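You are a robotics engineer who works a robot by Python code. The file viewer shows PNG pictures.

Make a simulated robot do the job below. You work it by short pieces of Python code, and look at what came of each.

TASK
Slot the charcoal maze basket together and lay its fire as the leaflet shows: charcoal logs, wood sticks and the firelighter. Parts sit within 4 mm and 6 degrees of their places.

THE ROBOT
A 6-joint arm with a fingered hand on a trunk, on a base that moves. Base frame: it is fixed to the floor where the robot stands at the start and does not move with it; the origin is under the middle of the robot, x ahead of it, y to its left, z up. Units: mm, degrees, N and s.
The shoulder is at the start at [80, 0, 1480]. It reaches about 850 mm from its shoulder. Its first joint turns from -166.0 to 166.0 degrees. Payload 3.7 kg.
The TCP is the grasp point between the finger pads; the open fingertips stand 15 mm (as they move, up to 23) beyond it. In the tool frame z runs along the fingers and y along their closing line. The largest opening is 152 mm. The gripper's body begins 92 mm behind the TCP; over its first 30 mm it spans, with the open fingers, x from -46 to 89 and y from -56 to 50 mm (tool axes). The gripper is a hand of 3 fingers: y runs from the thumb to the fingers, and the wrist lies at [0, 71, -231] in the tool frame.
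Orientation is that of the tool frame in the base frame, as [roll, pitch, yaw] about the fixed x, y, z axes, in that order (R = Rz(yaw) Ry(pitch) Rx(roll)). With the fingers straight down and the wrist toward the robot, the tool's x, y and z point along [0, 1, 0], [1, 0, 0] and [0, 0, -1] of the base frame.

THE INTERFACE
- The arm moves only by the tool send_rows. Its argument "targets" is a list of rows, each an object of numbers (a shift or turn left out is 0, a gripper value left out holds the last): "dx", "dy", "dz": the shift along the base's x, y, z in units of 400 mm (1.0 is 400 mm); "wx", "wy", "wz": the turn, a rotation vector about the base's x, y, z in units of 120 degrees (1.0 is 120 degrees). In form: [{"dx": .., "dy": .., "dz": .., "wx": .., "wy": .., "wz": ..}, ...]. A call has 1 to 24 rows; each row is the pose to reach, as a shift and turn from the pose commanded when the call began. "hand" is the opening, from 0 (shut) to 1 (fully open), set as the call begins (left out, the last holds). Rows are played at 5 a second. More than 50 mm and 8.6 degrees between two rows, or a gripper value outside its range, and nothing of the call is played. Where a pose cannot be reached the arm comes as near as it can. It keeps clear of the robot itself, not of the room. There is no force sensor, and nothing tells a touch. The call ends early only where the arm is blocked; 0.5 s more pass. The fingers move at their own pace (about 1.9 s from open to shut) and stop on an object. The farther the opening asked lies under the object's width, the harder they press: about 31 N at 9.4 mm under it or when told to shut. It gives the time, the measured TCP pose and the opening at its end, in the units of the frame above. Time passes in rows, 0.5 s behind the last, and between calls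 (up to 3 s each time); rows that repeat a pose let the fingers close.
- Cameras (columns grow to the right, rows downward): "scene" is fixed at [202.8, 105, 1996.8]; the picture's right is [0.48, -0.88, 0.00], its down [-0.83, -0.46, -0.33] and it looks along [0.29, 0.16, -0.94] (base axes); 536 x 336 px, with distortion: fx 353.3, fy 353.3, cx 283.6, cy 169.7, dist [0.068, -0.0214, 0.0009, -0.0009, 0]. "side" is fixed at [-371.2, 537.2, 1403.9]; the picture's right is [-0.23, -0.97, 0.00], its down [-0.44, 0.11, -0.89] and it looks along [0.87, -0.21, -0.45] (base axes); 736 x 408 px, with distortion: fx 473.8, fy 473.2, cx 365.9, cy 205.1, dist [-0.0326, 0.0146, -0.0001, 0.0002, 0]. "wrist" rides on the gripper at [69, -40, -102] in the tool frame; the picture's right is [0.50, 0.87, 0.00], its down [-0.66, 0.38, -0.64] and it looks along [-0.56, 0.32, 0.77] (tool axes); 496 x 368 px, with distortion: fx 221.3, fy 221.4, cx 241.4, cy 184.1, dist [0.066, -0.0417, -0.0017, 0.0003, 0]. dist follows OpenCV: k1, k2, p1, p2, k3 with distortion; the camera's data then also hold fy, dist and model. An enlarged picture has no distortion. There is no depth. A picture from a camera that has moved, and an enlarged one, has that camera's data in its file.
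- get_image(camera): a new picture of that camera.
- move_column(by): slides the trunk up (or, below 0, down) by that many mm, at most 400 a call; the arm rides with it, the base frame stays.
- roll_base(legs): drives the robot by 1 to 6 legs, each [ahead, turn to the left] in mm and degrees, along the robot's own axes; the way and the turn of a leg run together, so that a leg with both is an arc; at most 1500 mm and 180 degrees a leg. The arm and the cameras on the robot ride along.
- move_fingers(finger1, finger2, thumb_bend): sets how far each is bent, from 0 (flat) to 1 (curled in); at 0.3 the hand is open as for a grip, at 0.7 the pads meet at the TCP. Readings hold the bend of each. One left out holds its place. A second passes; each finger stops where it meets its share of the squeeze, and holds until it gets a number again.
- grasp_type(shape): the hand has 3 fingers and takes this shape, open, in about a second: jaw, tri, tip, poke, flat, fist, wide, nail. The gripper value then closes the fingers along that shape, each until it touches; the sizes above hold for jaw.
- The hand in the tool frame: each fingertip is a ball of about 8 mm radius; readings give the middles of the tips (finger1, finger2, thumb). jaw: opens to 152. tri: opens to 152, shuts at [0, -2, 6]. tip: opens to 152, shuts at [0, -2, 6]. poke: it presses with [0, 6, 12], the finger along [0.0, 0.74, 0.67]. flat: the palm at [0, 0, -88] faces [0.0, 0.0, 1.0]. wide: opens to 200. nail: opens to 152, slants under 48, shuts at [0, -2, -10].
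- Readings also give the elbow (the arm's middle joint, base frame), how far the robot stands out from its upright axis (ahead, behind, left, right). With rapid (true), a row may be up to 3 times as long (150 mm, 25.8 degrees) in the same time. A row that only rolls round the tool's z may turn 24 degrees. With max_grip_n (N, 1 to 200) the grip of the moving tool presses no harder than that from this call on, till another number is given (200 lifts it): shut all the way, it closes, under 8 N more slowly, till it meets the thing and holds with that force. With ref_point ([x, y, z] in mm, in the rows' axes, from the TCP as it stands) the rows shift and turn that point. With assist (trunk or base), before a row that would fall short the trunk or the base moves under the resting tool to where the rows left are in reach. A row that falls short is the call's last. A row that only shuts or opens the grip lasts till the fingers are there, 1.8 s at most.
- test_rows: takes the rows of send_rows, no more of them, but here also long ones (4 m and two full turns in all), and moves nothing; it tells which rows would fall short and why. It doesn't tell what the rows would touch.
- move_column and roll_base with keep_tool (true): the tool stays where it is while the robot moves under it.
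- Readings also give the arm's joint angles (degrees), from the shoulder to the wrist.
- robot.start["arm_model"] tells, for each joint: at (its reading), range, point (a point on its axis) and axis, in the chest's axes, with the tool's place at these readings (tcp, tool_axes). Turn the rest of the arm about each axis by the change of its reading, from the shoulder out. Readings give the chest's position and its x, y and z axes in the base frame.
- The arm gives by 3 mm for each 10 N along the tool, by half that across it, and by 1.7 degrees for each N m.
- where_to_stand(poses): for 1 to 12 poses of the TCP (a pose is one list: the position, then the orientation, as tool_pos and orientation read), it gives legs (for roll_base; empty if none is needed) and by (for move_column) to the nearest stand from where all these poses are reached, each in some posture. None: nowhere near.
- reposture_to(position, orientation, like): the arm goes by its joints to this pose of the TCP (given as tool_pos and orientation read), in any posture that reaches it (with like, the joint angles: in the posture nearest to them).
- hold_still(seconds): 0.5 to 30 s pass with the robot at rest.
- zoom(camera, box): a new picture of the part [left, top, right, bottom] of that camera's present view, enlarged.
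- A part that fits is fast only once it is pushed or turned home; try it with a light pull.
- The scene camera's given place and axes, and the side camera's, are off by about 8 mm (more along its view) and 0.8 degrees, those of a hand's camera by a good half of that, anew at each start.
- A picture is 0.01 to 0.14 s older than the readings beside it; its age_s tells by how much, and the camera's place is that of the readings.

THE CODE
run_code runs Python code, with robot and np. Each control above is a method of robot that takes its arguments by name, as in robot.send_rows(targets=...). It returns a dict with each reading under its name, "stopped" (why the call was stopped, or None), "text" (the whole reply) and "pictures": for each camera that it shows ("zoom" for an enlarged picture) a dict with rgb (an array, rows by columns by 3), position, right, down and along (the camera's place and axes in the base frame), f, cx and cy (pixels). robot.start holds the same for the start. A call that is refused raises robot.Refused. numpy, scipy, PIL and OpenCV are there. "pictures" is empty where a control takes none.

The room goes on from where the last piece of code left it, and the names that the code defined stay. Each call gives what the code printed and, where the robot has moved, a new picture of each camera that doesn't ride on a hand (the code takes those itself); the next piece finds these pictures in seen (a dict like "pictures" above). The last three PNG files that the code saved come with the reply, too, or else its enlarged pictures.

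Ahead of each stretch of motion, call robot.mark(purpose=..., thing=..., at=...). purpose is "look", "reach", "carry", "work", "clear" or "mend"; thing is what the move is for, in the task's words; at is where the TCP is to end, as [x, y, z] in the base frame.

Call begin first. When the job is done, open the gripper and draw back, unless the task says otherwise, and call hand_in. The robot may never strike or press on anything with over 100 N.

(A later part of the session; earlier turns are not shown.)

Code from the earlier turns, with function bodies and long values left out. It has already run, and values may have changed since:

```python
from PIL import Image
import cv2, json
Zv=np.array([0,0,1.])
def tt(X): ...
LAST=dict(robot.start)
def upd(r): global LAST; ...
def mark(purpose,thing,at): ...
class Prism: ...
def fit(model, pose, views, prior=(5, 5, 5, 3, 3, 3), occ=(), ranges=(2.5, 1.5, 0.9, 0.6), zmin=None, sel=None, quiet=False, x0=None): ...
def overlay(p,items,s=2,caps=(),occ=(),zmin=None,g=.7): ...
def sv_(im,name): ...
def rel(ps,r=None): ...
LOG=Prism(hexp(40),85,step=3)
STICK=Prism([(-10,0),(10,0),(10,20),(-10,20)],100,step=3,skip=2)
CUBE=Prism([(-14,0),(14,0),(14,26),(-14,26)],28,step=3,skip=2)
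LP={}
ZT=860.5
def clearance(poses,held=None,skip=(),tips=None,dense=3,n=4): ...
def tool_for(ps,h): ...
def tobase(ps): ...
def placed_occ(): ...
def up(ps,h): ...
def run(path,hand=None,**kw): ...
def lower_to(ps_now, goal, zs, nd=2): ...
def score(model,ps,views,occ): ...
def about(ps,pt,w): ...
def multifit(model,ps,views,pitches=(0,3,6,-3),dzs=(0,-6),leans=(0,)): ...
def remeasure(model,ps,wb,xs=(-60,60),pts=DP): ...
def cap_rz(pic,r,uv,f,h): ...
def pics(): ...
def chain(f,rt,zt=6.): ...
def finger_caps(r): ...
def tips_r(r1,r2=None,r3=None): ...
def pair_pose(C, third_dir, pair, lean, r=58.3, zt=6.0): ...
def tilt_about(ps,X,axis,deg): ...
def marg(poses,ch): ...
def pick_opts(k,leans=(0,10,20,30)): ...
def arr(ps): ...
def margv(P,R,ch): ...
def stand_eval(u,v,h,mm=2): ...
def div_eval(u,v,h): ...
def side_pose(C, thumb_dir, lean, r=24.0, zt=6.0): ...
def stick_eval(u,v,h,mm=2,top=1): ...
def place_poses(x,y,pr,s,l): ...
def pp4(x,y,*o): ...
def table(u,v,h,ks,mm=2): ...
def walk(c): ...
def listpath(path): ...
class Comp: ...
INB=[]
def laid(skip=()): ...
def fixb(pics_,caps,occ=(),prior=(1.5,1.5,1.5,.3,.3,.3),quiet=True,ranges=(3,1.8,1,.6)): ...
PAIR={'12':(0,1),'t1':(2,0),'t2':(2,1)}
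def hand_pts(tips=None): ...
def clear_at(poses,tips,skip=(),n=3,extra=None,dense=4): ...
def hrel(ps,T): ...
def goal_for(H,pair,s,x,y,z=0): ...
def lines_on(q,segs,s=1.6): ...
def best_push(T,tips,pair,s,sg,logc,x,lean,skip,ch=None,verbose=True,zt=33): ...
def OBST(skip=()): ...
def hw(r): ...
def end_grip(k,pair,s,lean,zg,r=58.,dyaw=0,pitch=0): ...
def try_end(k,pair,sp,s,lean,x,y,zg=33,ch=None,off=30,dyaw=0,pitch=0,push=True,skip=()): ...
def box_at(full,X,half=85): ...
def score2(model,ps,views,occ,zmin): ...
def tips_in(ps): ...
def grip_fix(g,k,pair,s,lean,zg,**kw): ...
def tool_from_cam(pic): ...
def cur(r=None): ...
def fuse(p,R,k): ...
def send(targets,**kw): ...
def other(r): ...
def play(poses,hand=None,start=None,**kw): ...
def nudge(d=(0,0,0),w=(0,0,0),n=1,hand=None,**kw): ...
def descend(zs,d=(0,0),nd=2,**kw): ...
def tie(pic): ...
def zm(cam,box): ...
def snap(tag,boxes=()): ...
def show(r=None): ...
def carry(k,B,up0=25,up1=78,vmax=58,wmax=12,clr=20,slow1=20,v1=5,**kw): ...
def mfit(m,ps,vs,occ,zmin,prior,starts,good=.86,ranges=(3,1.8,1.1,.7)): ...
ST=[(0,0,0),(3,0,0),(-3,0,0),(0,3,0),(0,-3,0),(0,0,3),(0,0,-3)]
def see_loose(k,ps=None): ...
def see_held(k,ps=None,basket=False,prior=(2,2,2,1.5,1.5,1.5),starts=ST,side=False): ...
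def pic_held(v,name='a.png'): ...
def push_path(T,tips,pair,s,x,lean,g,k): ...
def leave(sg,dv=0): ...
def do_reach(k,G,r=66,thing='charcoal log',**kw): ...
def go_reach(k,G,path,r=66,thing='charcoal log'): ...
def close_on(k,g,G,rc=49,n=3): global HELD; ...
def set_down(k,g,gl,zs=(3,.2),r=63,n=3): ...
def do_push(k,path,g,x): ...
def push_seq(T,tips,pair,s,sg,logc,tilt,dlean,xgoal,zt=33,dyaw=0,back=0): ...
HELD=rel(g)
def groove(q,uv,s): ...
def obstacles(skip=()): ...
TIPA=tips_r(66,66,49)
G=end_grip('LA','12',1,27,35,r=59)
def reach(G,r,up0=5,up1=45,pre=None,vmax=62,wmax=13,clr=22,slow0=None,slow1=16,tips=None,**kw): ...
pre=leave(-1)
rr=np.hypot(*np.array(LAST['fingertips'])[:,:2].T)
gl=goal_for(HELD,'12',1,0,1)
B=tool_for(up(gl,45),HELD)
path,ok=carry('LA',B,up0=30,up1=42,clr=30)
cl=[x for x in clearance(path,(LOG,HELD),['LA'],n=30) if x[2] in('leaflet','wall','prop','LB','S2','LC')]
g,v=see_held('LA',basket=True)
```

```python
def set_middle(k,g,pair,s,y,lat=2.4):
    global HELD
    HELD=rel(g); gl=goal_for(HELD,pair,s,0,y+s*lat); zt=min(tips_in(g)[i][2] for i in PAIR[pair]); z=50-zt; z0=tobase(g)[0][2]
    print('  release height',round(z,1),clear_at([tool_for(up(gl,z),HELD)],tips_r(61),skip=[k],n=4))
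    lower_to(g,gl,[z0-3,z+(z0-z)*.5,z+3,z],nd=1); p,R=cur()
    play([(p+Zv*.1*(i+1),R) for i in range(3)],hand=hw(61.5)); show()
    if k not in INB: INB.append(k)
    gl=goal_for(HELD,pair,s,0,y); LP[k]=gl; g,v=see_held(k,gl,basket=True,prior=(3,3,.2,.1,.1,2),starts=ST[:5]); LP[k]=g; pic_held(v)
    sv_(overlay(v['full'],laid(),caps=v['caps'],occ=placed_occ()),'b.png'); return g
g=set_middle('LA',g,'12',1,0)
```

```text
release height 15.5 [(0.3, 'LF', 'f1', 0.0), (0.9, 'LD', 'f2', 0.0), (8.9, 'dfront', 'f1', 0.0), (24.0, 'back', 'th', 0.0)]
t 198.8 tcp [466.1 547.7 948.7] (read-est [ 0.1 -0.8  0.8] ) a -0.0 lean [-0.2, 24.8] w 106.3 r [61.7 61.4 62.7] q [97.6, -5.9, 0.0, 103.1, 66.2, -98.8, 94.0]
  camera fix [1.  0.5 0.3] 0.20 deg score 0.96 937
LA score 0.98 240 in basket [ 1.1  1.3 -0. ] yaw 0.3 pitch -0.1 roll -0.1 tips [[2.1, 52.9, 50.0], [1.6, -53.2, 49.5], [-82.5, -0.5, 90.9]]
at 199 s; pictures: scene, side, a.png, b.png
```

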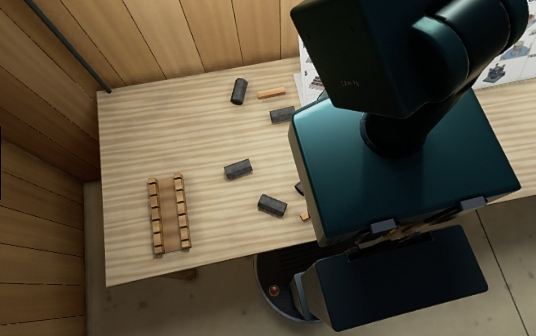

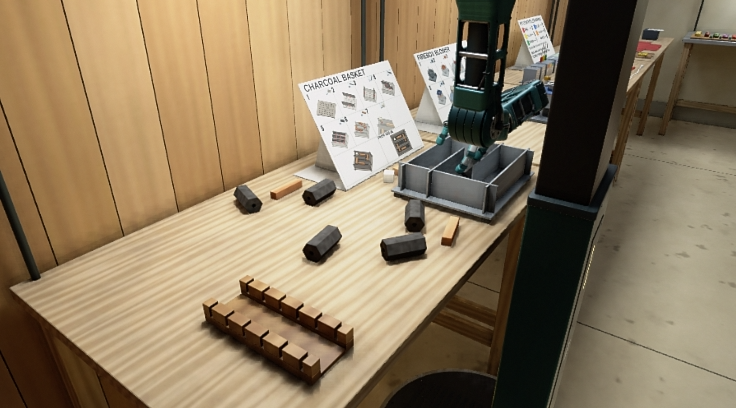

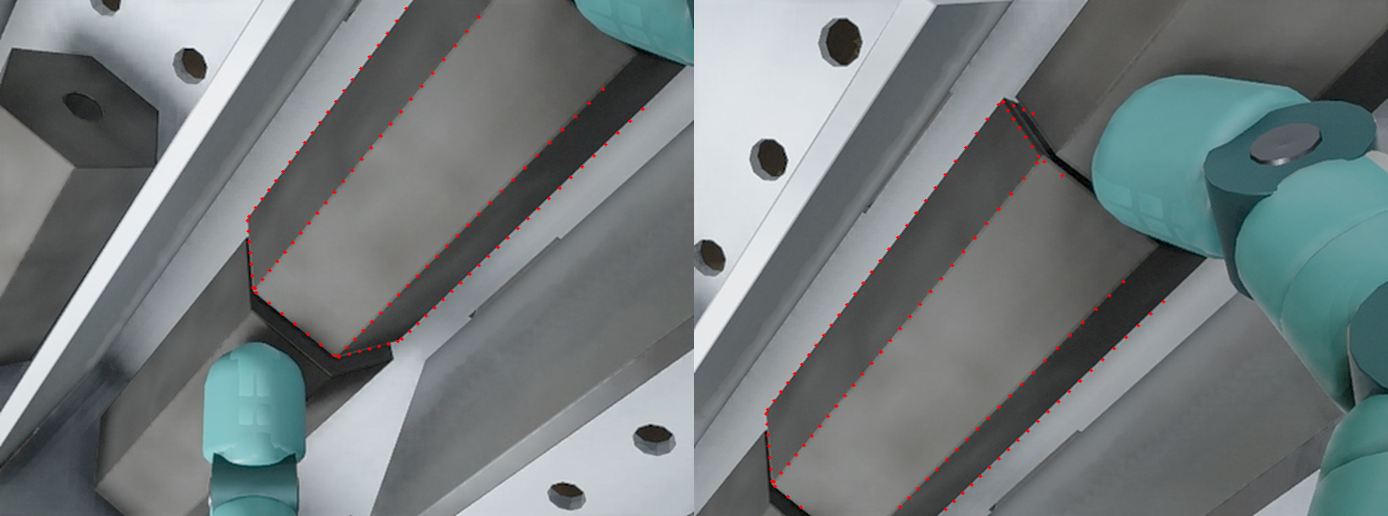

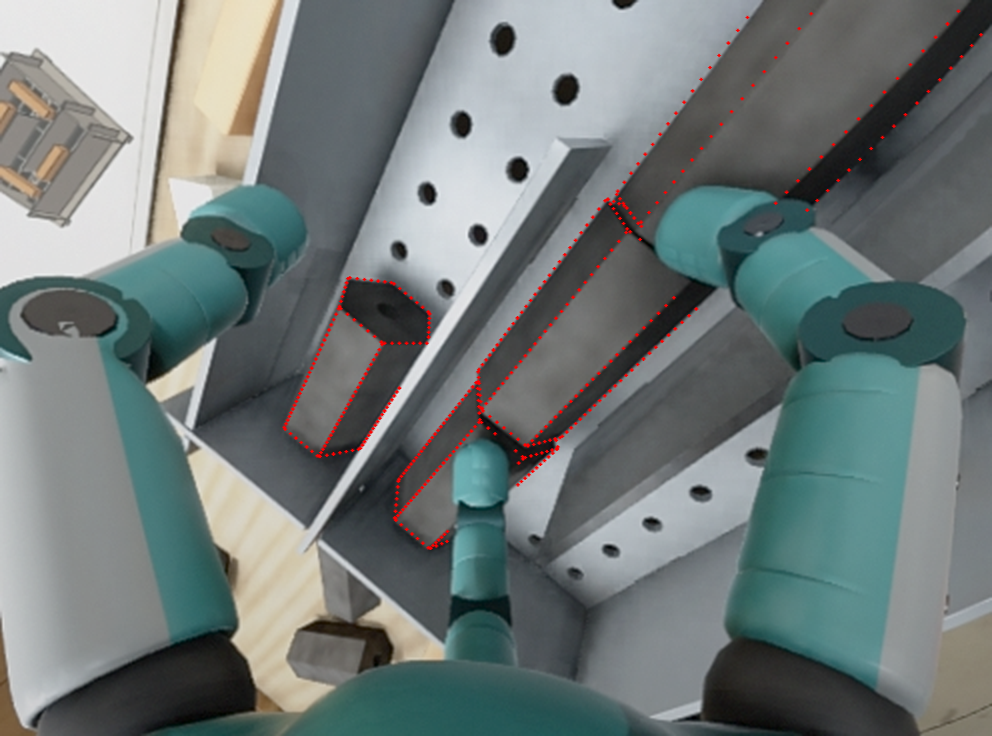

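```python
G=end_grip('LB','t1',1,17,33,r=60)
path,ok=reach(G,66,up0=48,up1=40,clr=30,slow0=30,vmax=62,wmax=15,N=44,K=5,jm=5); listpath(path)
print([clear_at([x],tips_r(66),skip=['table'],n=1)[0][:3] for x in path])
```

```text
24 rows; margin/jump [4.8, 16.7] J2min -10.2 max lean 40 | every row is in reach
    [(6.4, 'hand', 'LF', 0), (6.7, 'hand', 'LD', 0), (6.8, 'hand', 'LB', 23), (11.8, 'hand', 'dfront', 0), (12.9, 'hand', 'LA', 0)]
[467. 548. 968.] 0 25 [  97.   -6.  107.   67. -100.   98.]
[ 467.  554. 1000.] 2 26 [  96.   -4.  112.   68. -103.  104.]
[ 460.  595. 1025.] 14 26 [  87.    1.  112.   70. -107.  107.]
[ 441.  655. 1027.] 30 20 [  70.    8.  107.   65. -110.  110.]
[ 400.  714. 1021.] 42 14 [  54.   13.  103.   59. -110.  111.]
[ 338.  743. 1016.] 57 14 [  43.   10.  106.   58. -110.  104.]
[ 292.  745. 1006.] 71 16 [  36.    4.  112.   55. -110.   91.]
[264. 740. 994.] 87 20 [  29.   -1.  116.   48. -110.   77.]
[247. 734. 983.] 105 25 [  22.   -5.  119.   39. -110.   63.]
[235. 731. 975.] 123 30 [  16.   -8.  121.   29. -110.   50.]
[227. 730. 970.] 140 35 [  10.   -9.  121.   19. -110.   37.]
[219. 731. 965.] 156 38 [   4.  -10.  121.    9. -110.   25.]
[211. 735. 962.] 171 40 [  -2.  -10.  119.   -1. -110.   12.]
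[201. 742. 958.] -175 40 [  -7.   -9.  117.  -11. -110.   -0.]
[189. 752. 956.] -159 38 [ -12.   -7.  114.  -21. -110.  -13.]
[175. 766. 954.] -141 35 [ -17.   -3.  109.  -30. -110.  -27.]
[155. 788. 955.] -122 29 [ -20.    3.  103.  -38. -110.  -42.]
[129. 823. 962.] -104 22 [ -22.   13.   93.  -42. -108.  -59.]
[ 99. 872. 974.] -88 14 [ -20.   24.   80.  -39. -101.  -75.]
[ 68. 911. 971.] -72 14 [-19.  31.  68. -33. -89. -87.]
[ 42. 928. 955.] -60 16 [-19.  33.  60. -30. -76. -94.]
[ 30. 933. 936.] -55 17 [-19.  34.  54. -29. -68. -95.]
[ 30. 933. 920.] -54 17 [-19.  35.  49. -30. -64. -93.]
[ 30. 933. 907.] -54 17 [-19.  36.  44. -31. -61. -90.]
[(17.9, 'dfront', 'f1'), (34.6, 'drear', 'f1'), (45.1, 'drear', 'f2'), (54.2, 'back', 'f1'), (52.9, 'back', 'f2'), (46.3, 'left', 'f2'), (39.6, 'left', 'f2'), (38.4, 'leaflet', 'f1'), (37.8, 'leaflet', 'f1'), (44.1, 'leaflet', 'f1'), (60.1, 'left', 'f2'), (73.6, 'leaflet', 'f2'), (59.2, 'leaflet', 'f2'), (43.4, 'leaflet', 'f2'), (38.9, 'leaflet', 'f2'), (45.0, 'LC', 'f1'), (30.0, 'LC', 'th'), (42.4, 'LC', 'th'), (73.3, 'LB', 'f1'), (54.7, 'LB', 'f1'), (33.6, 'LB', 'th'), (17.1, 'LB', 'th'), (7.6, 'LB', 'f1'), (6.8, 'LB', 'th')]
at 199 s; pictures: scene, side
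```

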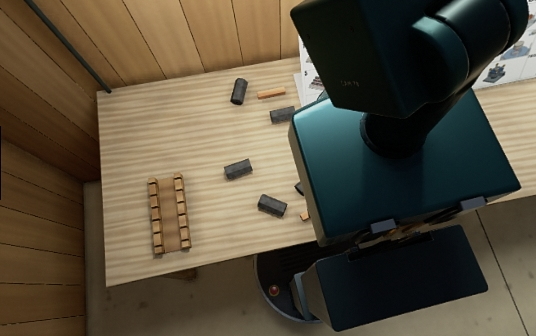

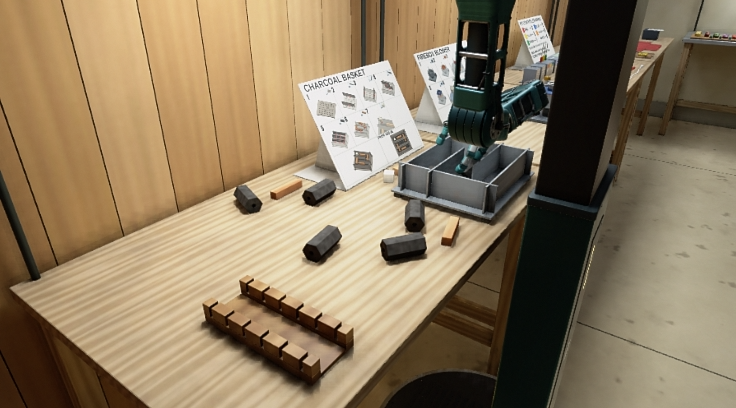

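```python
assert ok and len(path)<=24
g=go_reach('LB',G,path)
```

```text
t 204.1 tcp [ 29.7 932.7 907.8] (read-est [-0.1  0.2  1. ] ) a -54.4 lean [-15.4, 6.6] w 116.8 r [66.6 67.  67.4] q [-19.1, 35.8, 0.0, 45.0, -30.4, -61.8, -90.8]
LB seen at [0.1 0.4 0.5] dyaw 0.0 score 0.85 150 tips [[3.8, -58.0, 32.7], [-93.1, 0.2, 61.1], [3.7, 57.6, 32.6]]
at 204 s; pictures: scene, side, a.png
```

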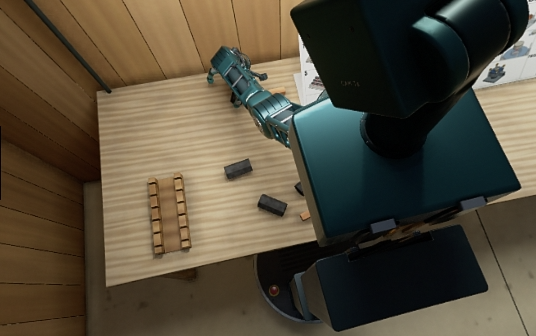

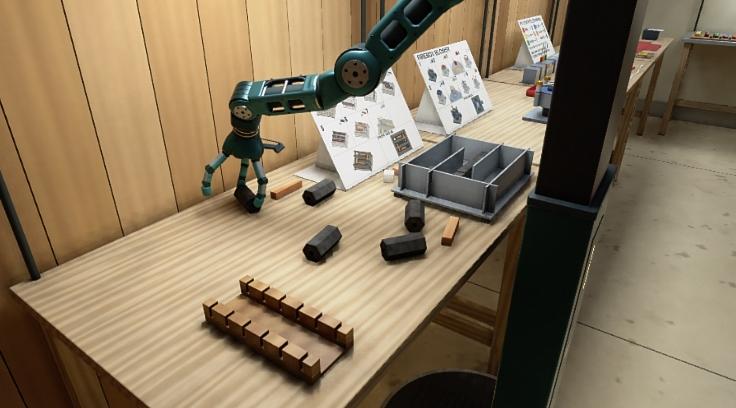

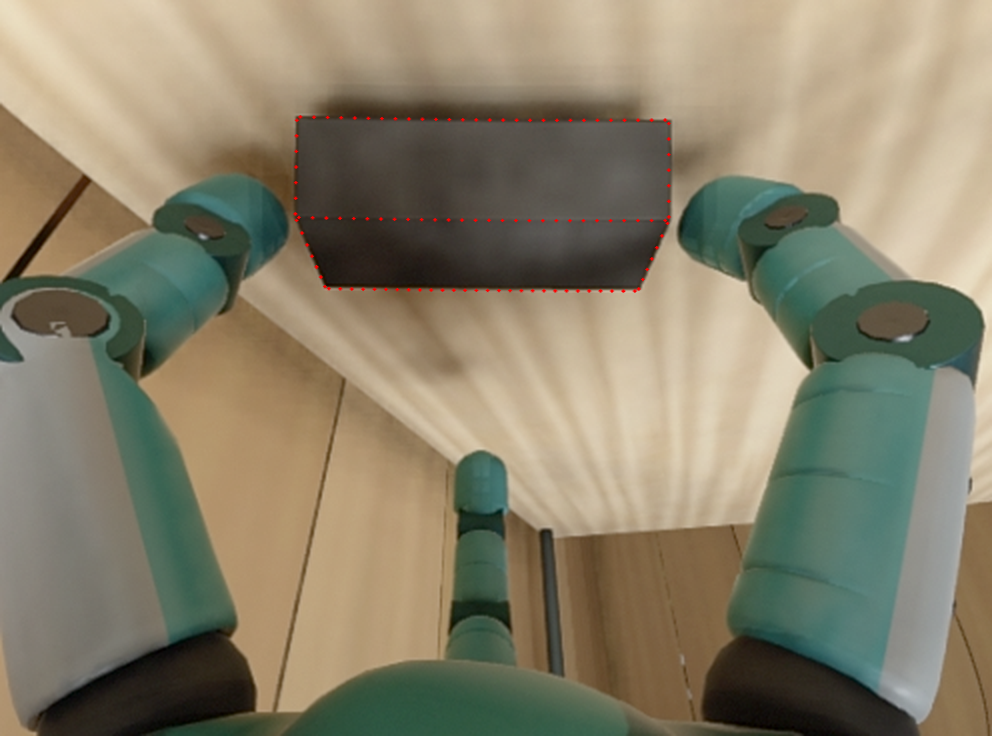

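```python
g=close_on('LB',g,cur(),n=4)
gl=goal_for(HELD,'t1',1,89-30,76); B=tool_for(up(gl,8),HELD)
path,ok=carry('LB',B,up0=35,clr=28); listpath(path)
print([x for x in clearance(path,(LOG,HELD),['LB'],n=30) if x[2] in('leaflet','wall','prop','S2','LC','back','left')])
```

```text
t 206.2 tcp [ 29.5 932.4 907.9] (read-est [ 0.7 -0.6 -0.7] ) a -54.4 lean [-15.3, 6.6] w 85.9 r [53.  33.5 59.2] q [-19.1, 35.7, 0.0, 45.0, -30.4, -61.8, -90.7]
LB seen at [-1.9  3.   0.1] dyaw -1.2 score 0.93 139 tips [[1.0, -47.9, 34.2], [-57.1, -3.5, 54.7], [1.1, 49.0, 33.2]]
16 rows; margin/jump [6.7, 17.4] J2min -2.1 max lean 17 | every row is in reach
    [(5.5, 'part', 'table', 0), (8.0, 'part', 'base', 15), (9.9, 'part', 'back', 13), (11.1, 'hand', 'drear', 15), (11.7, 'hand', 'right', 15), (12.3, 'hand', 'back', 15)]
    tilt 0
[ 29. 932. 927.] -54 17 [-19.  35.  51. -29. -66. -94.]
[ 45. 916. 950.] -59 17 [-19.  30.  65. -29. -76. -95.]
[ 77. 878. 967.] -67 17 [-18.  22.  83. -31. -88. -93.]
[112. 837. 985.] -74 17 [-16.  14.  98. -32. -97. -93.]
[ 152.  798. 1001.] -81 17 [ -12.    8.  110.  -33. -104.  -93.]
[ 197.  765. 1013.] -88 17 [  -6.    3.  119.  -34. -107.  -95.]
[ 247.  738. 1020.] -94 17 [   2.   -0.  125.  -34. -108.  -99.]
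[ 299.  715. 1025.] -99 17 [  13.   -2.  128.  -32. -107. -103.]
[ 352.  694. 1027.] -104 17 [  25.   -2.  129.  -30. -105. -108.]
[ 405.  673. 1028.] -109 17 [  36.   -1.  127.  -27. -103. -113.]
[ 458.  652. 1024.] -114 17 [  46.    2.  123.  -25. -100. -116.]
[ 510.  630. 1016.] -119 17 [  55.    5.  117.  -23.  -96. -118.]
[522. 624. 990.] -120 17 [  57.    5.  112.  -22.  -90. -117.]
[522. 624. 970.] -120 17 [  57.    4.  108.  -22.  -86. -115.]
[522. 624. 950.] -120 17 [  57.    3.  105.  -22.  -82. -113.]
[522. 624. 936.] -120 17 [  57.    3.  102.  -23.  -79. -112.]
[(9.9, 'part', 'back', 13), (12.3, 'hand', 'back', 15), (29.5, 'part', 'left', 8), (30.2, 'part', 'S2', 2), (34.4, 'part', 'LC', 3), (40.9, 'hand', 'leaflet', 5), (43.0, 'part', 'leaflet', 5), (55.4, 'hand', 'left', 9), (58.3, 'hand', 'S2', 2), (68.5, 'hand', 'LC', 4), (71.2, 'part', 'prop', 6), (74.6, 'hand', 'prop', 6)]
at 206 s; pictures: scene, side, a.png
```

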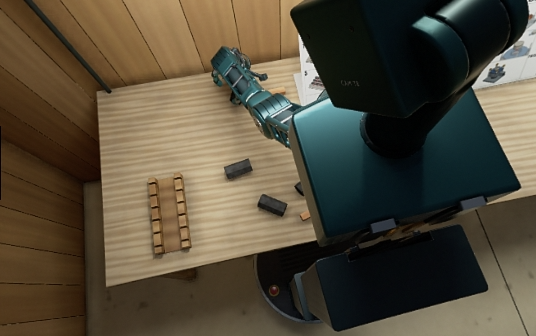

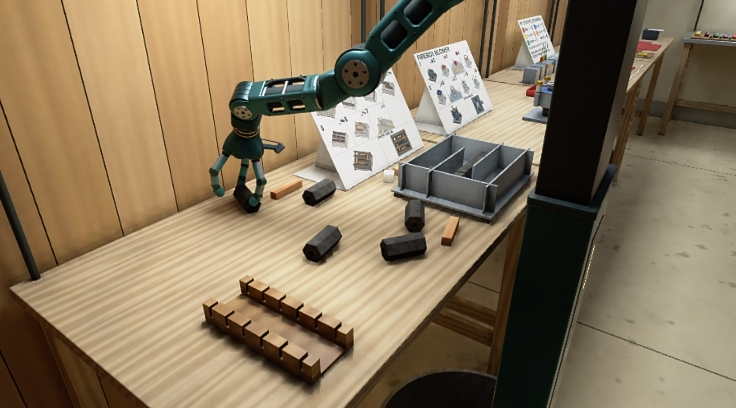

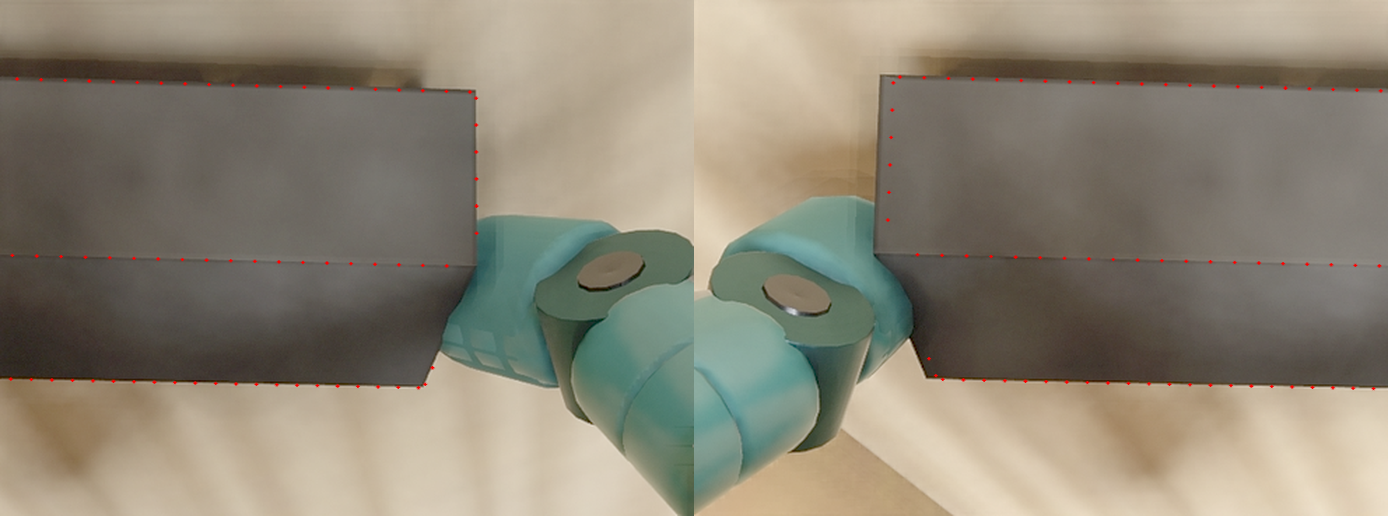

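```python
upd(robot.hold_still(seconds=0.5)); show()
g,v,zs,caps=see_loose('LB',g); HELD=rel(g); sv_(overlay(v['full'],[(LOG,g)],caps=caps),'a.png')
```

```text
t 206.7 tcp [ 29.4 932.3 907.8] (read-est [ 0.8 -0.4 -0.7] ) a -54.4 lean [-15.3, 6.6] w 83.1 r [53.  26.6 59.2] q [-19.1, 35.7, 0.0, 45.0, -30.4, -61.8, -90.7]
LB seen at [-1.7  4.8 -0. ] dyaw -0.9 score 0.89 140 tips [[1.2, -49.6, 34.4], [-50.2, -4.7, 52.5], [1.8, 47.3, 33.4]]
at 207 s; pictures: scene, side, a.png
```

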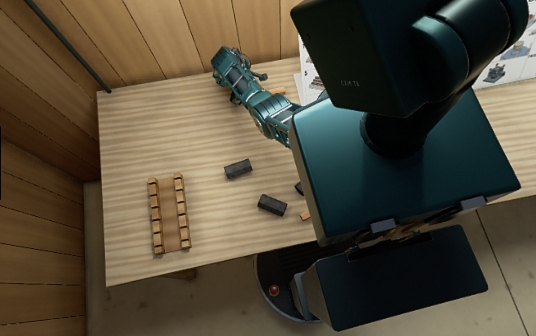

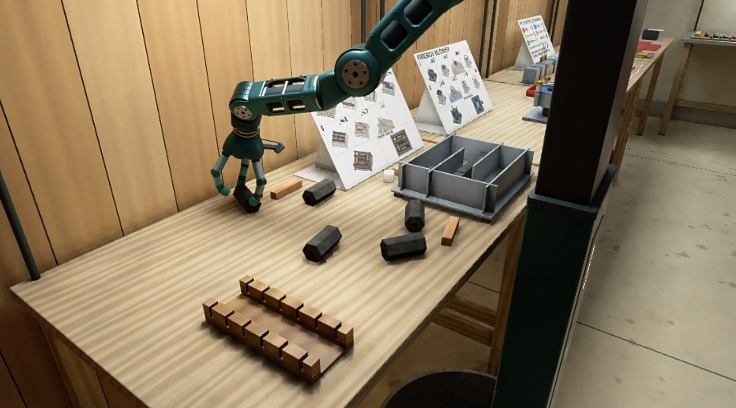

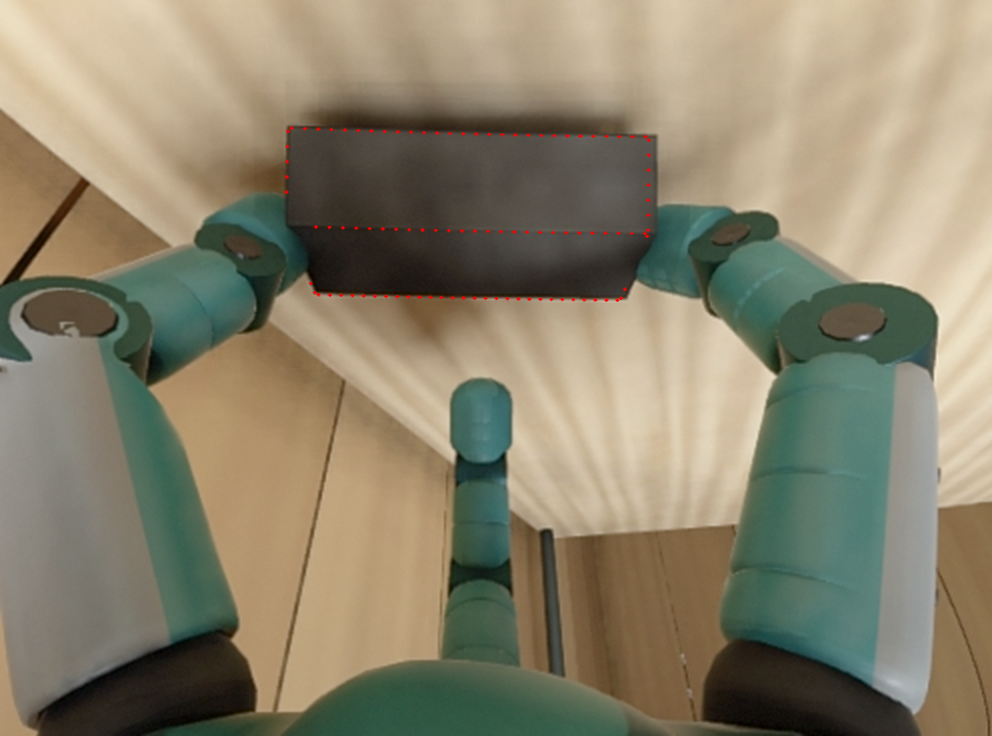

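```python
g,v=see_held('LB',g,prior=(3,3,3,2,3,2)); HELD=rel(g); pic_held(v); print(tt(g[0]))
gl=goal_for(HELD,'t1',1,89-30,76); T=tool_for(gl,HELD)
print(clear_at([T,up(T,80)],LAST['fingertips'],skip=['LB','base'],n=4))
t2=[LAST['fingertips'][0],tips_r(50)[1],LAST['fingertips'][2]]; print(clear_at([T,up(T,80)],t2,skip=['LB','base'],n=4))
```

```text
LB score 0.92 140 in basket [-413.1  402.8  -19.9] yaw -25.0 pitch 0.8 roll -0.2 tips [[1.4, -49.0, 34.5], [-50.7, -4.6, 52.0], [0.6, 47.9, 32.1]]
[ 53.22 926.43 860.15]
[(5.9, 'back', 'f2', 0.0), (7.8, 'drear', 'f1', 0.0), (10.1, 'right', 'th', 0.0), (33.2, 'LA', 'f1', 0.0)]
[(7.8, 'drear', 'f1', 0.0), (10.1, 'right', 'th', 0.0), (25.5, 'back', 'th', 0.2), (33.2, 'LA', 'f1', 0.0)]
at 207 s; pictures: a.png
```

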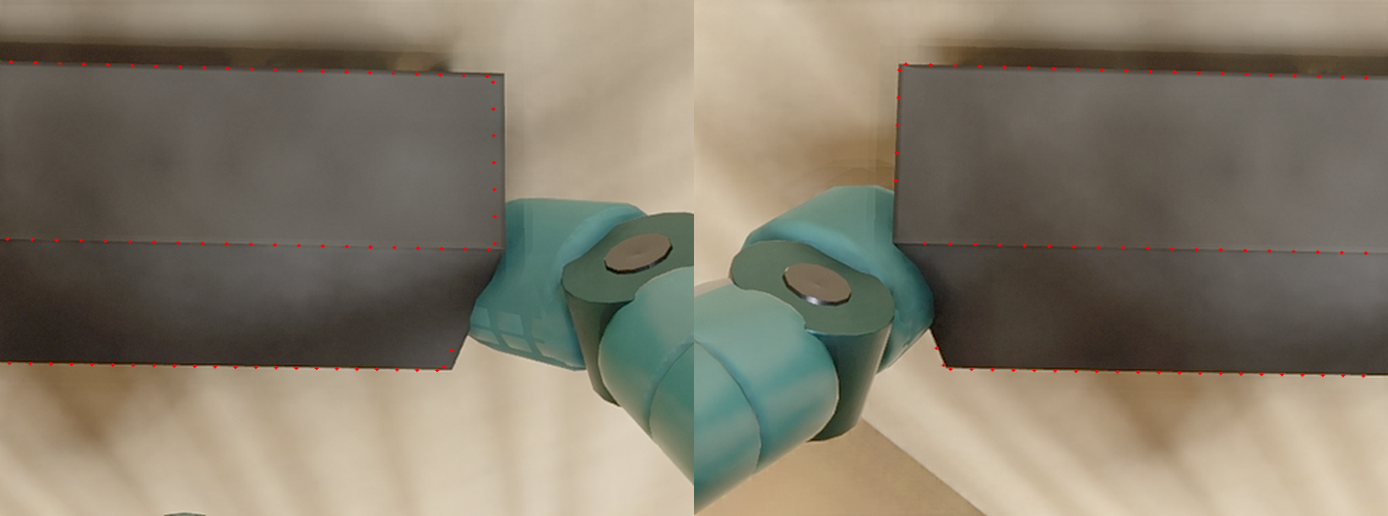

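```python
def dense_ends(poly,t):
    a=Prism(poly,t,step=3.5); b=Prism(poly,t,step=1.2); ka=np.abs(a.D[:,1])>.9; kb=np.abs(b.D[:,1])<.1
    for n in('P','D','N1','N2'): setattr(a,n,np.r_[getattr(a,n)[ka],getattr(b,n)[kb]])
    return a
LOG=dense_ends(LOG.poly,85); STICK=dense_ends(STICK.poly,100); CUBE=Prism(CUBE.poly,28,step=1.2)
vs=[(q,v['caps'],.15) for q in v['zs']]
for d in[(0,0,0),(0,-1,2),(1.5,-1,2.5),(0,-1,4)]:
    s0=(g[0]+g[1]@np.array(d,float),g[1]); f=fit(LOG,s0,vs,prior=(3,3,3,2,3,2),occ=v['occ'],zmin=ZT+2,ranges=(3,1.8,1.1,.7),quiet=True)
    print(d,score2(LOG,f,vs,v['occ'],ZT+2),tt(f[0]).round(1),np.degrees(f[1][2,:2]).round(1),tips_in(f))
v['g']=f; v['m']=LOG; pic_held(v)
```

```text
(0, 0, 0) (np.float64(0.9530201342281879), 149) [ 54.2 925.  861.4] [0.4 0.4] [[-0.2, -48.4, 32.9], [-51.6, -3.7, 51.3], [-0.1, 48.5, 31.3]]
(0, -1, 2) (np.float64(0.9530201342281879), 149) [ 54.2 925.  861.4] [0.4 0.4] [[-0.2, -48.4, 32.9], [-51.6, -3.7, 51.3], [-0.1, 48.5, 31.3]]
(1.5, -1, 2.5) (np.float64(0.9530201342281879), 149) [ 54.2 925.  861.4] [0.4 0.4] [[-0.2, -48.4, 32.9], [-51.6, -3.7, 51.3], [-0.1, 48.5, 31.3]]
(0, -1, 4) (np.float64(0.9530201342281879), 149) [ 54.2 925.  861.4] [0.4 0.4] [[-0.2, -48.4, 32.9], [-51.7, -3.7, 51.3], [-0.1, 48.5, 31.3]]
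at 207 s; pictures: a.png
```

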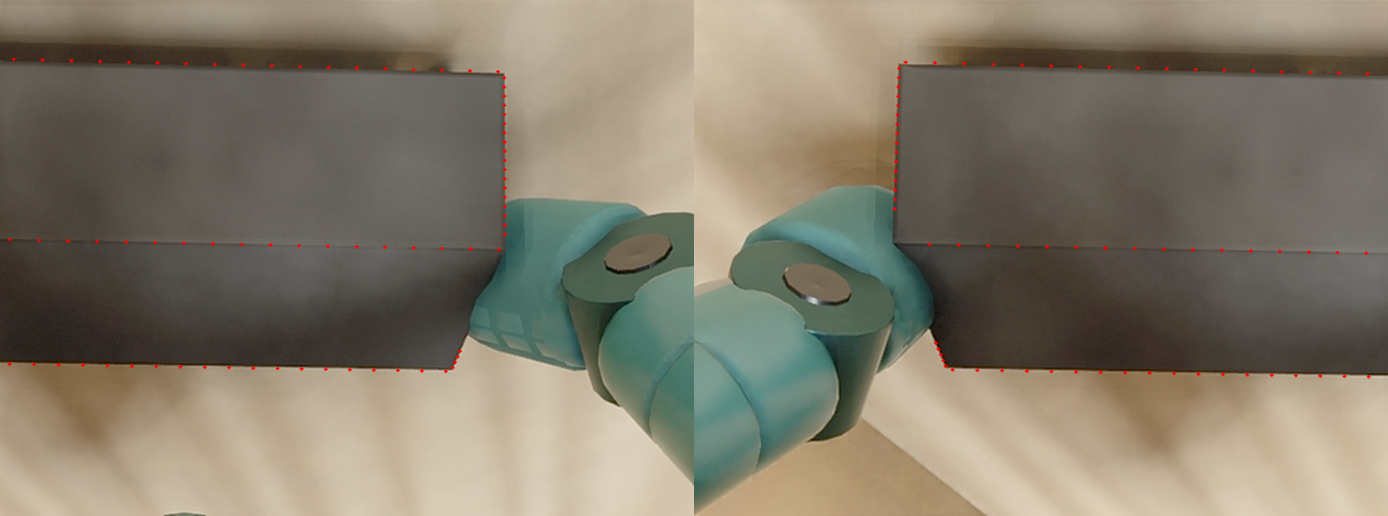

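```python
g=f; HELD=rel(g); gl=goal_for(HELD,'t1',1,89-32,75.5); B=tool_for(up(gl,9),HELD)
path,ok=carry('LB',B,up0=35,clr=28); assert ok
mark('carry','charcoal log',tool_for(gl,HELD)[0]); run(path); show()
g,v=see_held('LB',basket=True); pic_held(v); sv_(overlay(v['full'],[(LOG,g)],caps=v['caps'],occ=v['occ']),'b.png')
```

```text
16 rows; margin/jump [9.3, 17.5] J2min 1.8 max lean 17 | every row is in reach
    [(6.4, 'hand', 'back', 15), (6.9, 'part', 'table', 0), (9.0, 'part', 'base', 15), (10.4, 'part', 'back', 13), (11.3, 'hand', 'drear', 15), (13.1, 'part', 'drear', 15)]
    tilt 1
t 210.4 tcp [519.5 624.2 936.1] (read-est [-0.6 -0.2  0.6] ) a -120.0 lean [-0.7, 17.0] w 84.9 r [53.8 30.5 58.4] q [56.9, 2.0, 0.0, 103.2, -22.1, -79.5, -112.4]
  camera fix [-1.5  0.3 -0.1] 0.16 deg score 0.95 405
LB score 0.97 117 in basket [54.7 75.8  8.8] yaw 0.7 pitch -0.6 roll 0.3 tips [[-1.5, -50.0, 32.8], [-55.1, -3.6, 52.6], [1.6, 47.1, 32.7]]
at 210 s; pictures: scene, side, a.png, b.png
```

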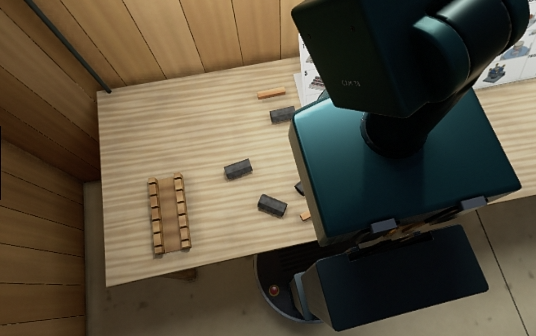

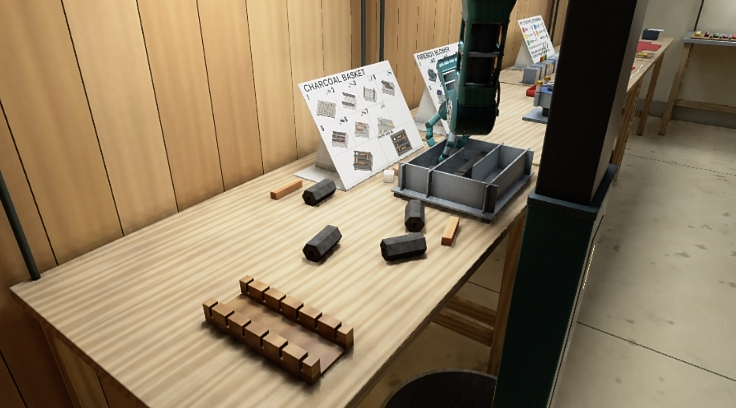

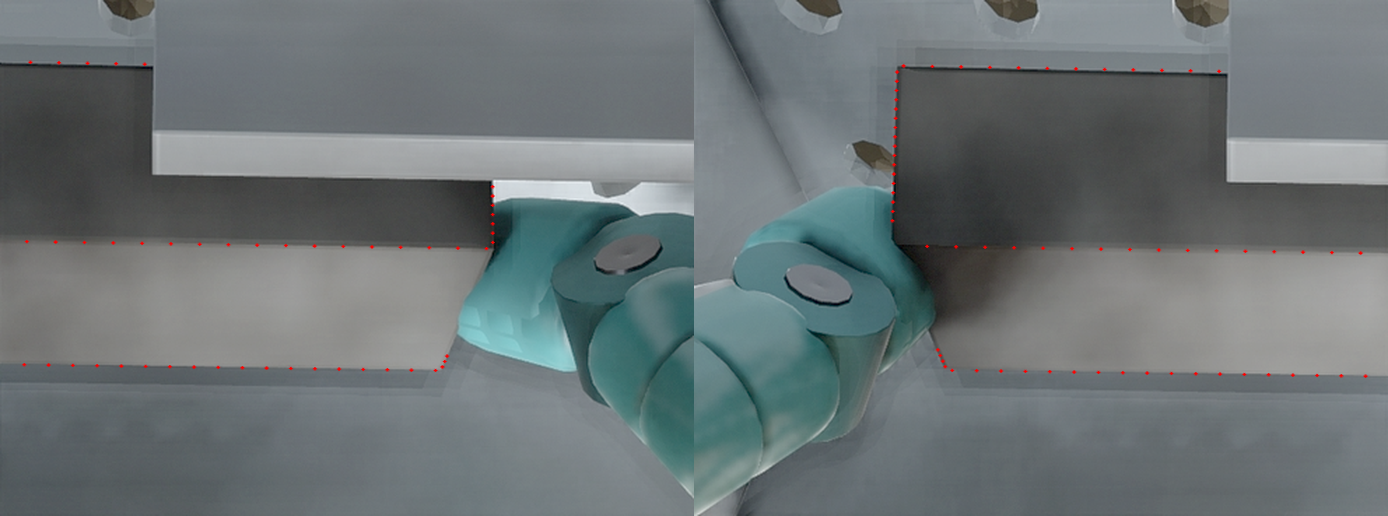

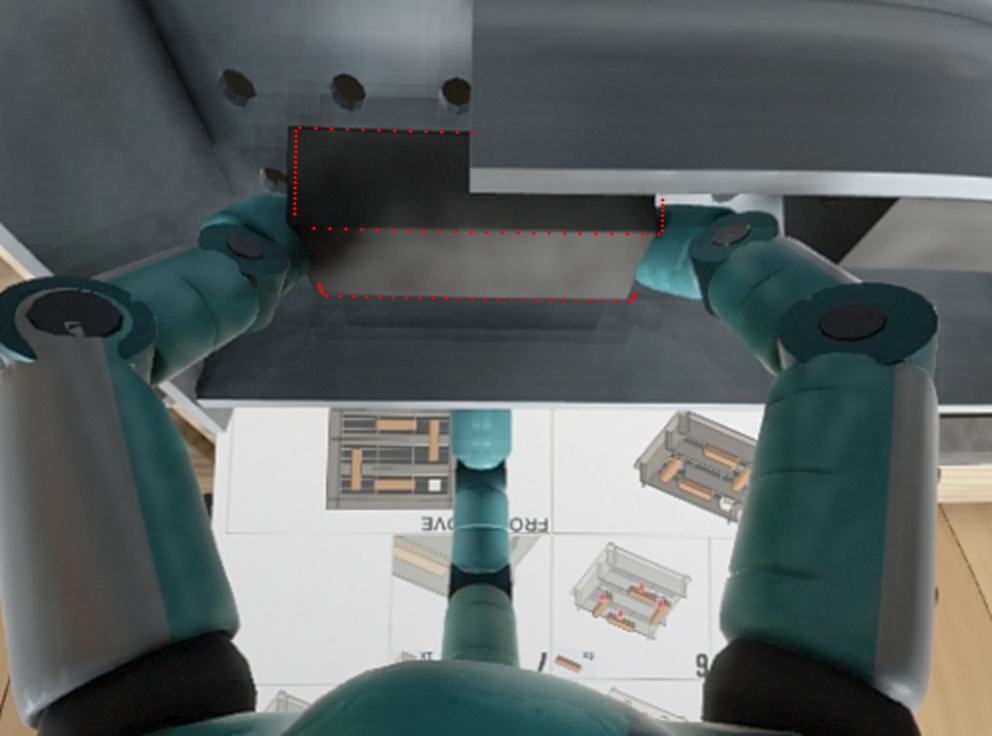

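```python
zl=zm('wrist',[150,195,240,262]); 
im=Image.fromarray(zl['rgb']).rotate(180).resize((1488,1104),Image.LANCZOS); im.save('a.png')
zl2=zm('wrist',[180,255,290,337]); Image.fromarray(zl2['rgb']).rotate(180).resize((992,736),Image.LANCZOS).save('b.png')
zl3=zm('wrist',[275,200,385,325]); Image.fromarray(zl3['rgb']).rotate(180).resize((zl3['rgb'].shape[1]*2,zl3['rgb'].shape[0]*2),Image.LANCZOS).save('c.png')
```

```text
at 210 s; pictures: a.png, b.png, c.png
```

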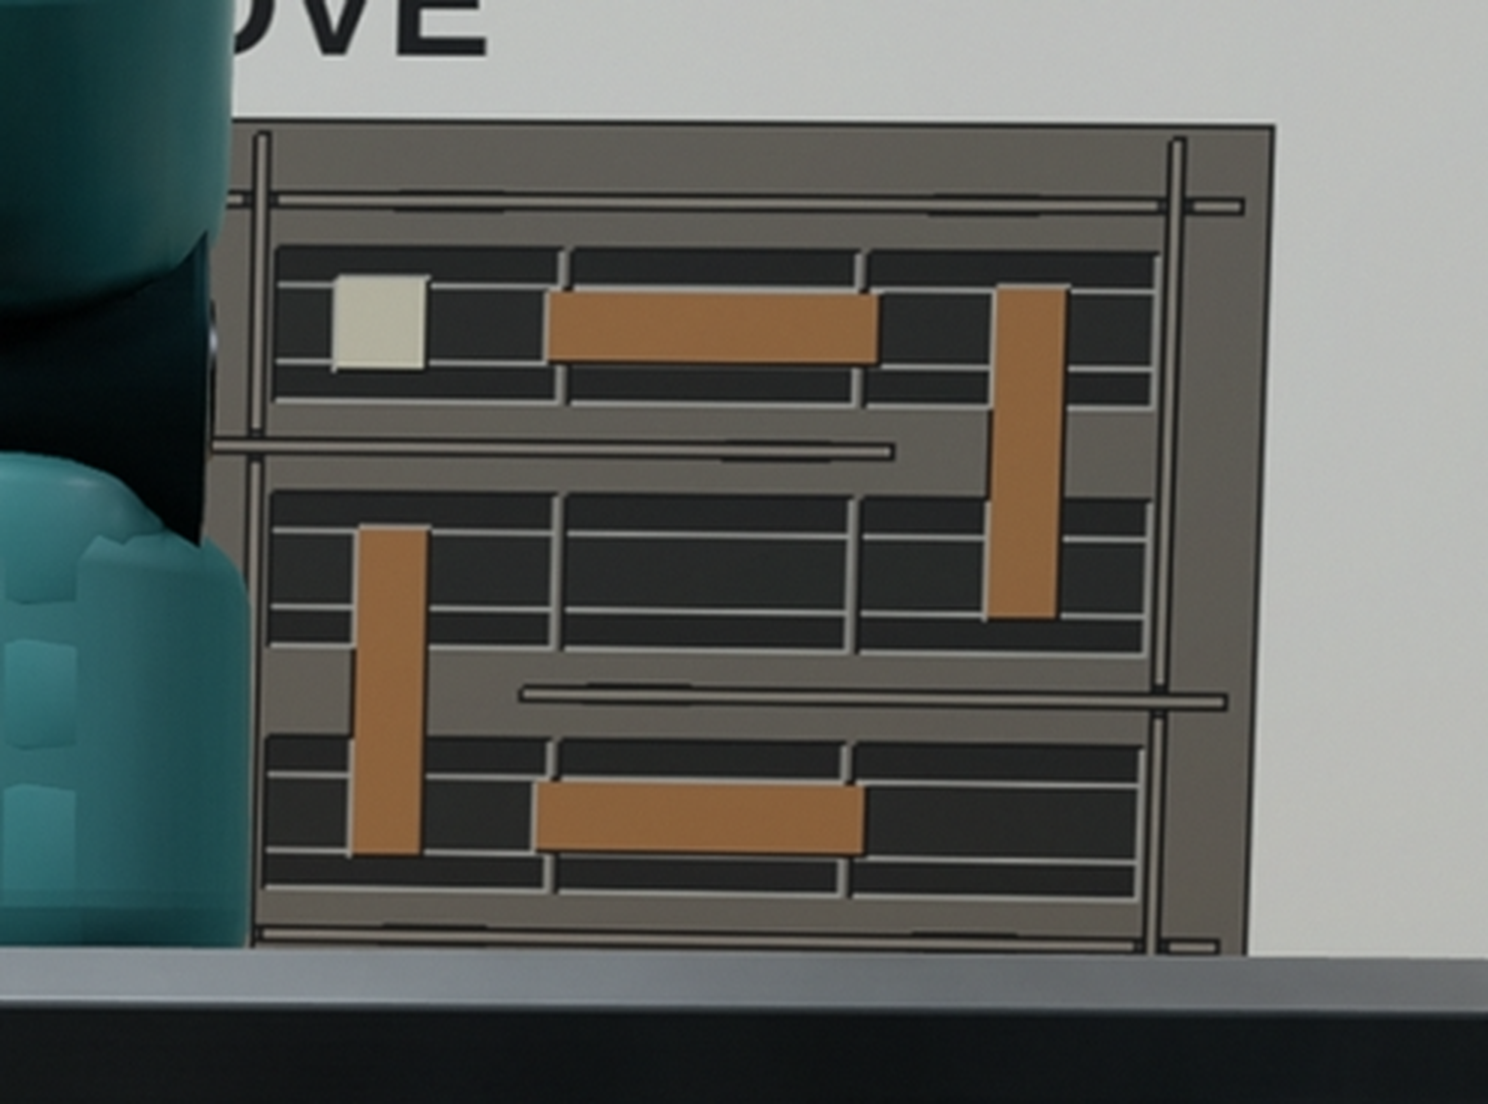

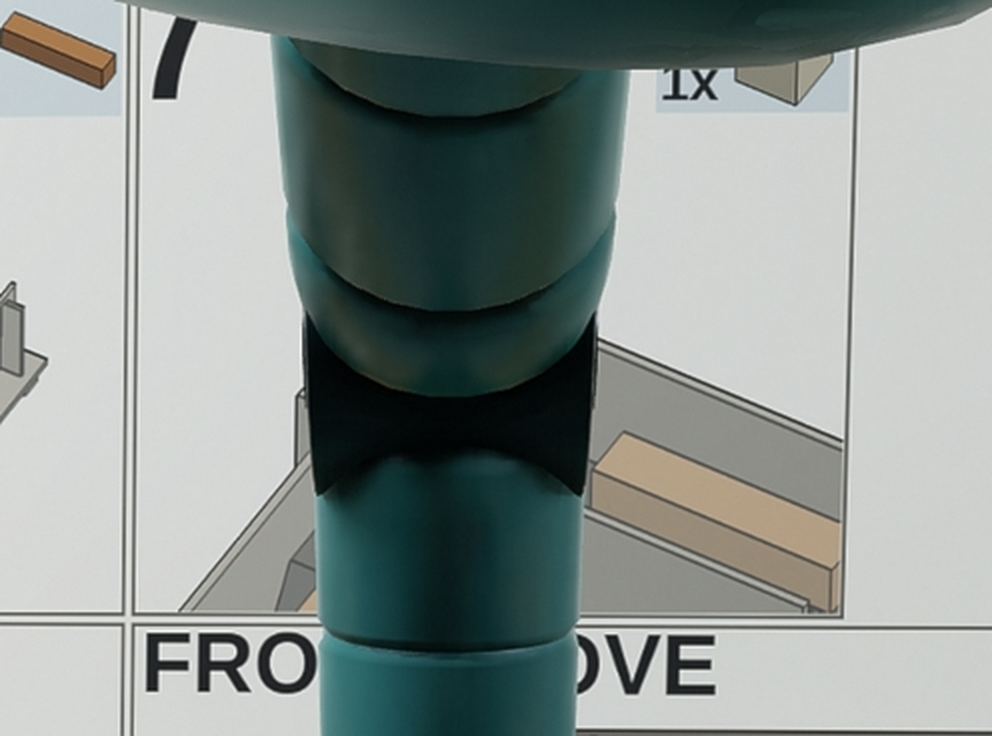

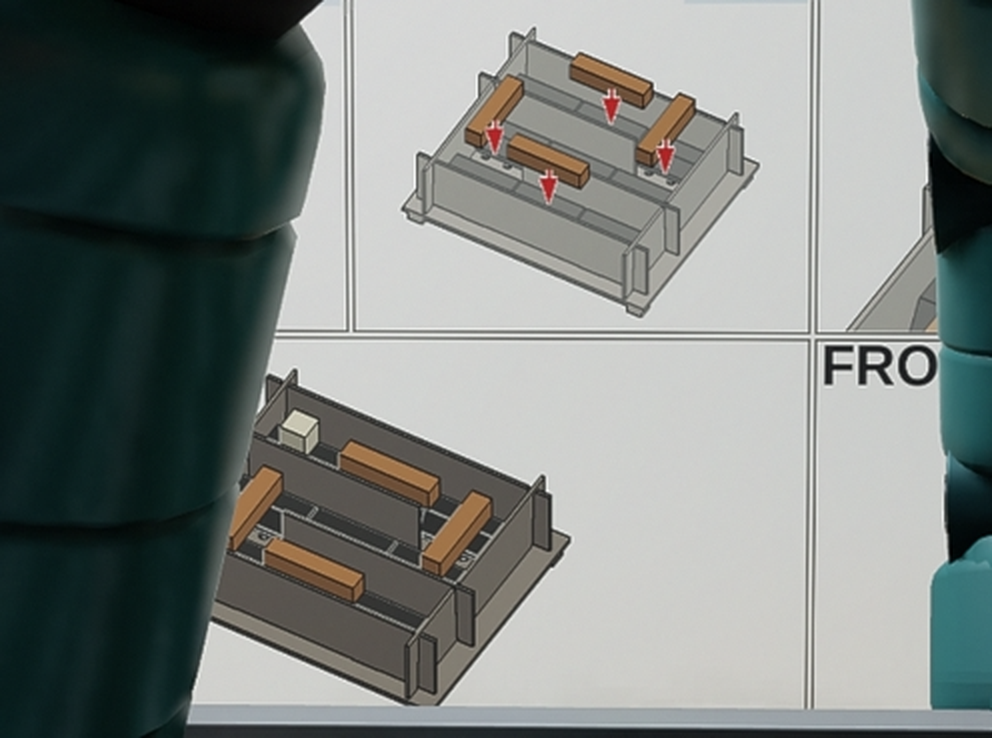

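```python
src=np.array([(261,199),(1176,207),(256,445),(1160,702),(1153,946),(249,933)],'f4'); dst=np.array([(-136.5,111),(136.5,111),(-136.5,37),(136.5,-37),(136.5,-111),(-136.5,-111)],'f4')
Hm,_=cv2.findHomography(src,dst); f_=lambda P:cv2.perspectiveTransform(np.array([P],'f4'),Hm)[0]
print('resid',(f_(src)-dst).round(1).tolist())
for nm,P in dict(cube=[(335,275),(429,276),(425,370),(332,369)],rear=[(547,291),(880,293),(878,365),(545,362)],right=[(994,286),(1069,287),(1059,620),(985,619)],left=[(356,526),(431,527),(423,856),(349,855)],front=[(534,781),(865,784),(863,855),(532,852)],logL=[(275,246),(561,248),(557,404),(272,401)],logM=[(570,248),(858,250),(853,406),(567,404)],logR=[(866,250),(1158,253),(1152,409),(862,406)]).items():
    X=f_(P); print(nm,X.mean(0).round(1),(X.max(0)-X.min(0)).round(1))
HELD=rel(g); g=set_down('LB',g,goal_for(HELD,'t1',1,56,76),zs=(4,.2),r=64,n=4)
path=push_path(cur(),LAST['fingertips'],'t1',1,89,17,g,'LB')
```

```text
resid [[0.10000000149011612, -0.10000000149011612], [0.0, 0.0], [-0.20000000298023224, 0.10000000149011612], [-0.10000000149011612, -0.10000000149011612], [0.10000000149011612, 0.0], [0.10000000149011612, -0.0]]
cube [-99.9  74.3] [28.6 28.2]
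rear [-0.4 73.7] [99.6 21.6]
right [94.4 37.1] [22.3 99.8]
left [-95.  -36.9] [22.9 99.8]
front [ -1.1 -74. ] [99.8 22. ]
logL [-89.2  73.7] [85.9 46.7]
logM [-0.6 73.9] [86.  46.9]
logR [88.2 74.1] [86.8 46.6]
t 213.2 tcp [519.4 624.3 927. ] (read-est [ 1.  -0.4 -0.4] ) a -120.7 lean [-0.0, 17.2] w 112.9 r [64.3 63.7 65.3] q [56.9, 1.7, 0.0, 101.5, -22.7, -77.1, -110.8]
  camera fix [ 0.4  0.8 -0. ] 0.07 deg score 0.95 372
LB score 0.90 144 in basket [57.1 76.3  0.4] yaw -0.1 pitch -0.0 roll -0.0 tips [[4.4, -58.8, 31.0], [-88.0, -5.0, 59.6], [3.8, 53.0, 30.7]]
    push (28, 12, 0, np.float64(10.1), [(7.3, 'right', 'th', 3.0), (10.1, 'drear', 'f1', 0.0), (22.0, 'LI', 'f1', 2.0)])
    [(-16.7, 'LB', 'f1', 6.8), (7.1, 'drear', 'f1', 0.0), (7.3, 'right', 'th', 8.0)] every row is in reach
at 213 s; pictures: scene, side, a.png
```

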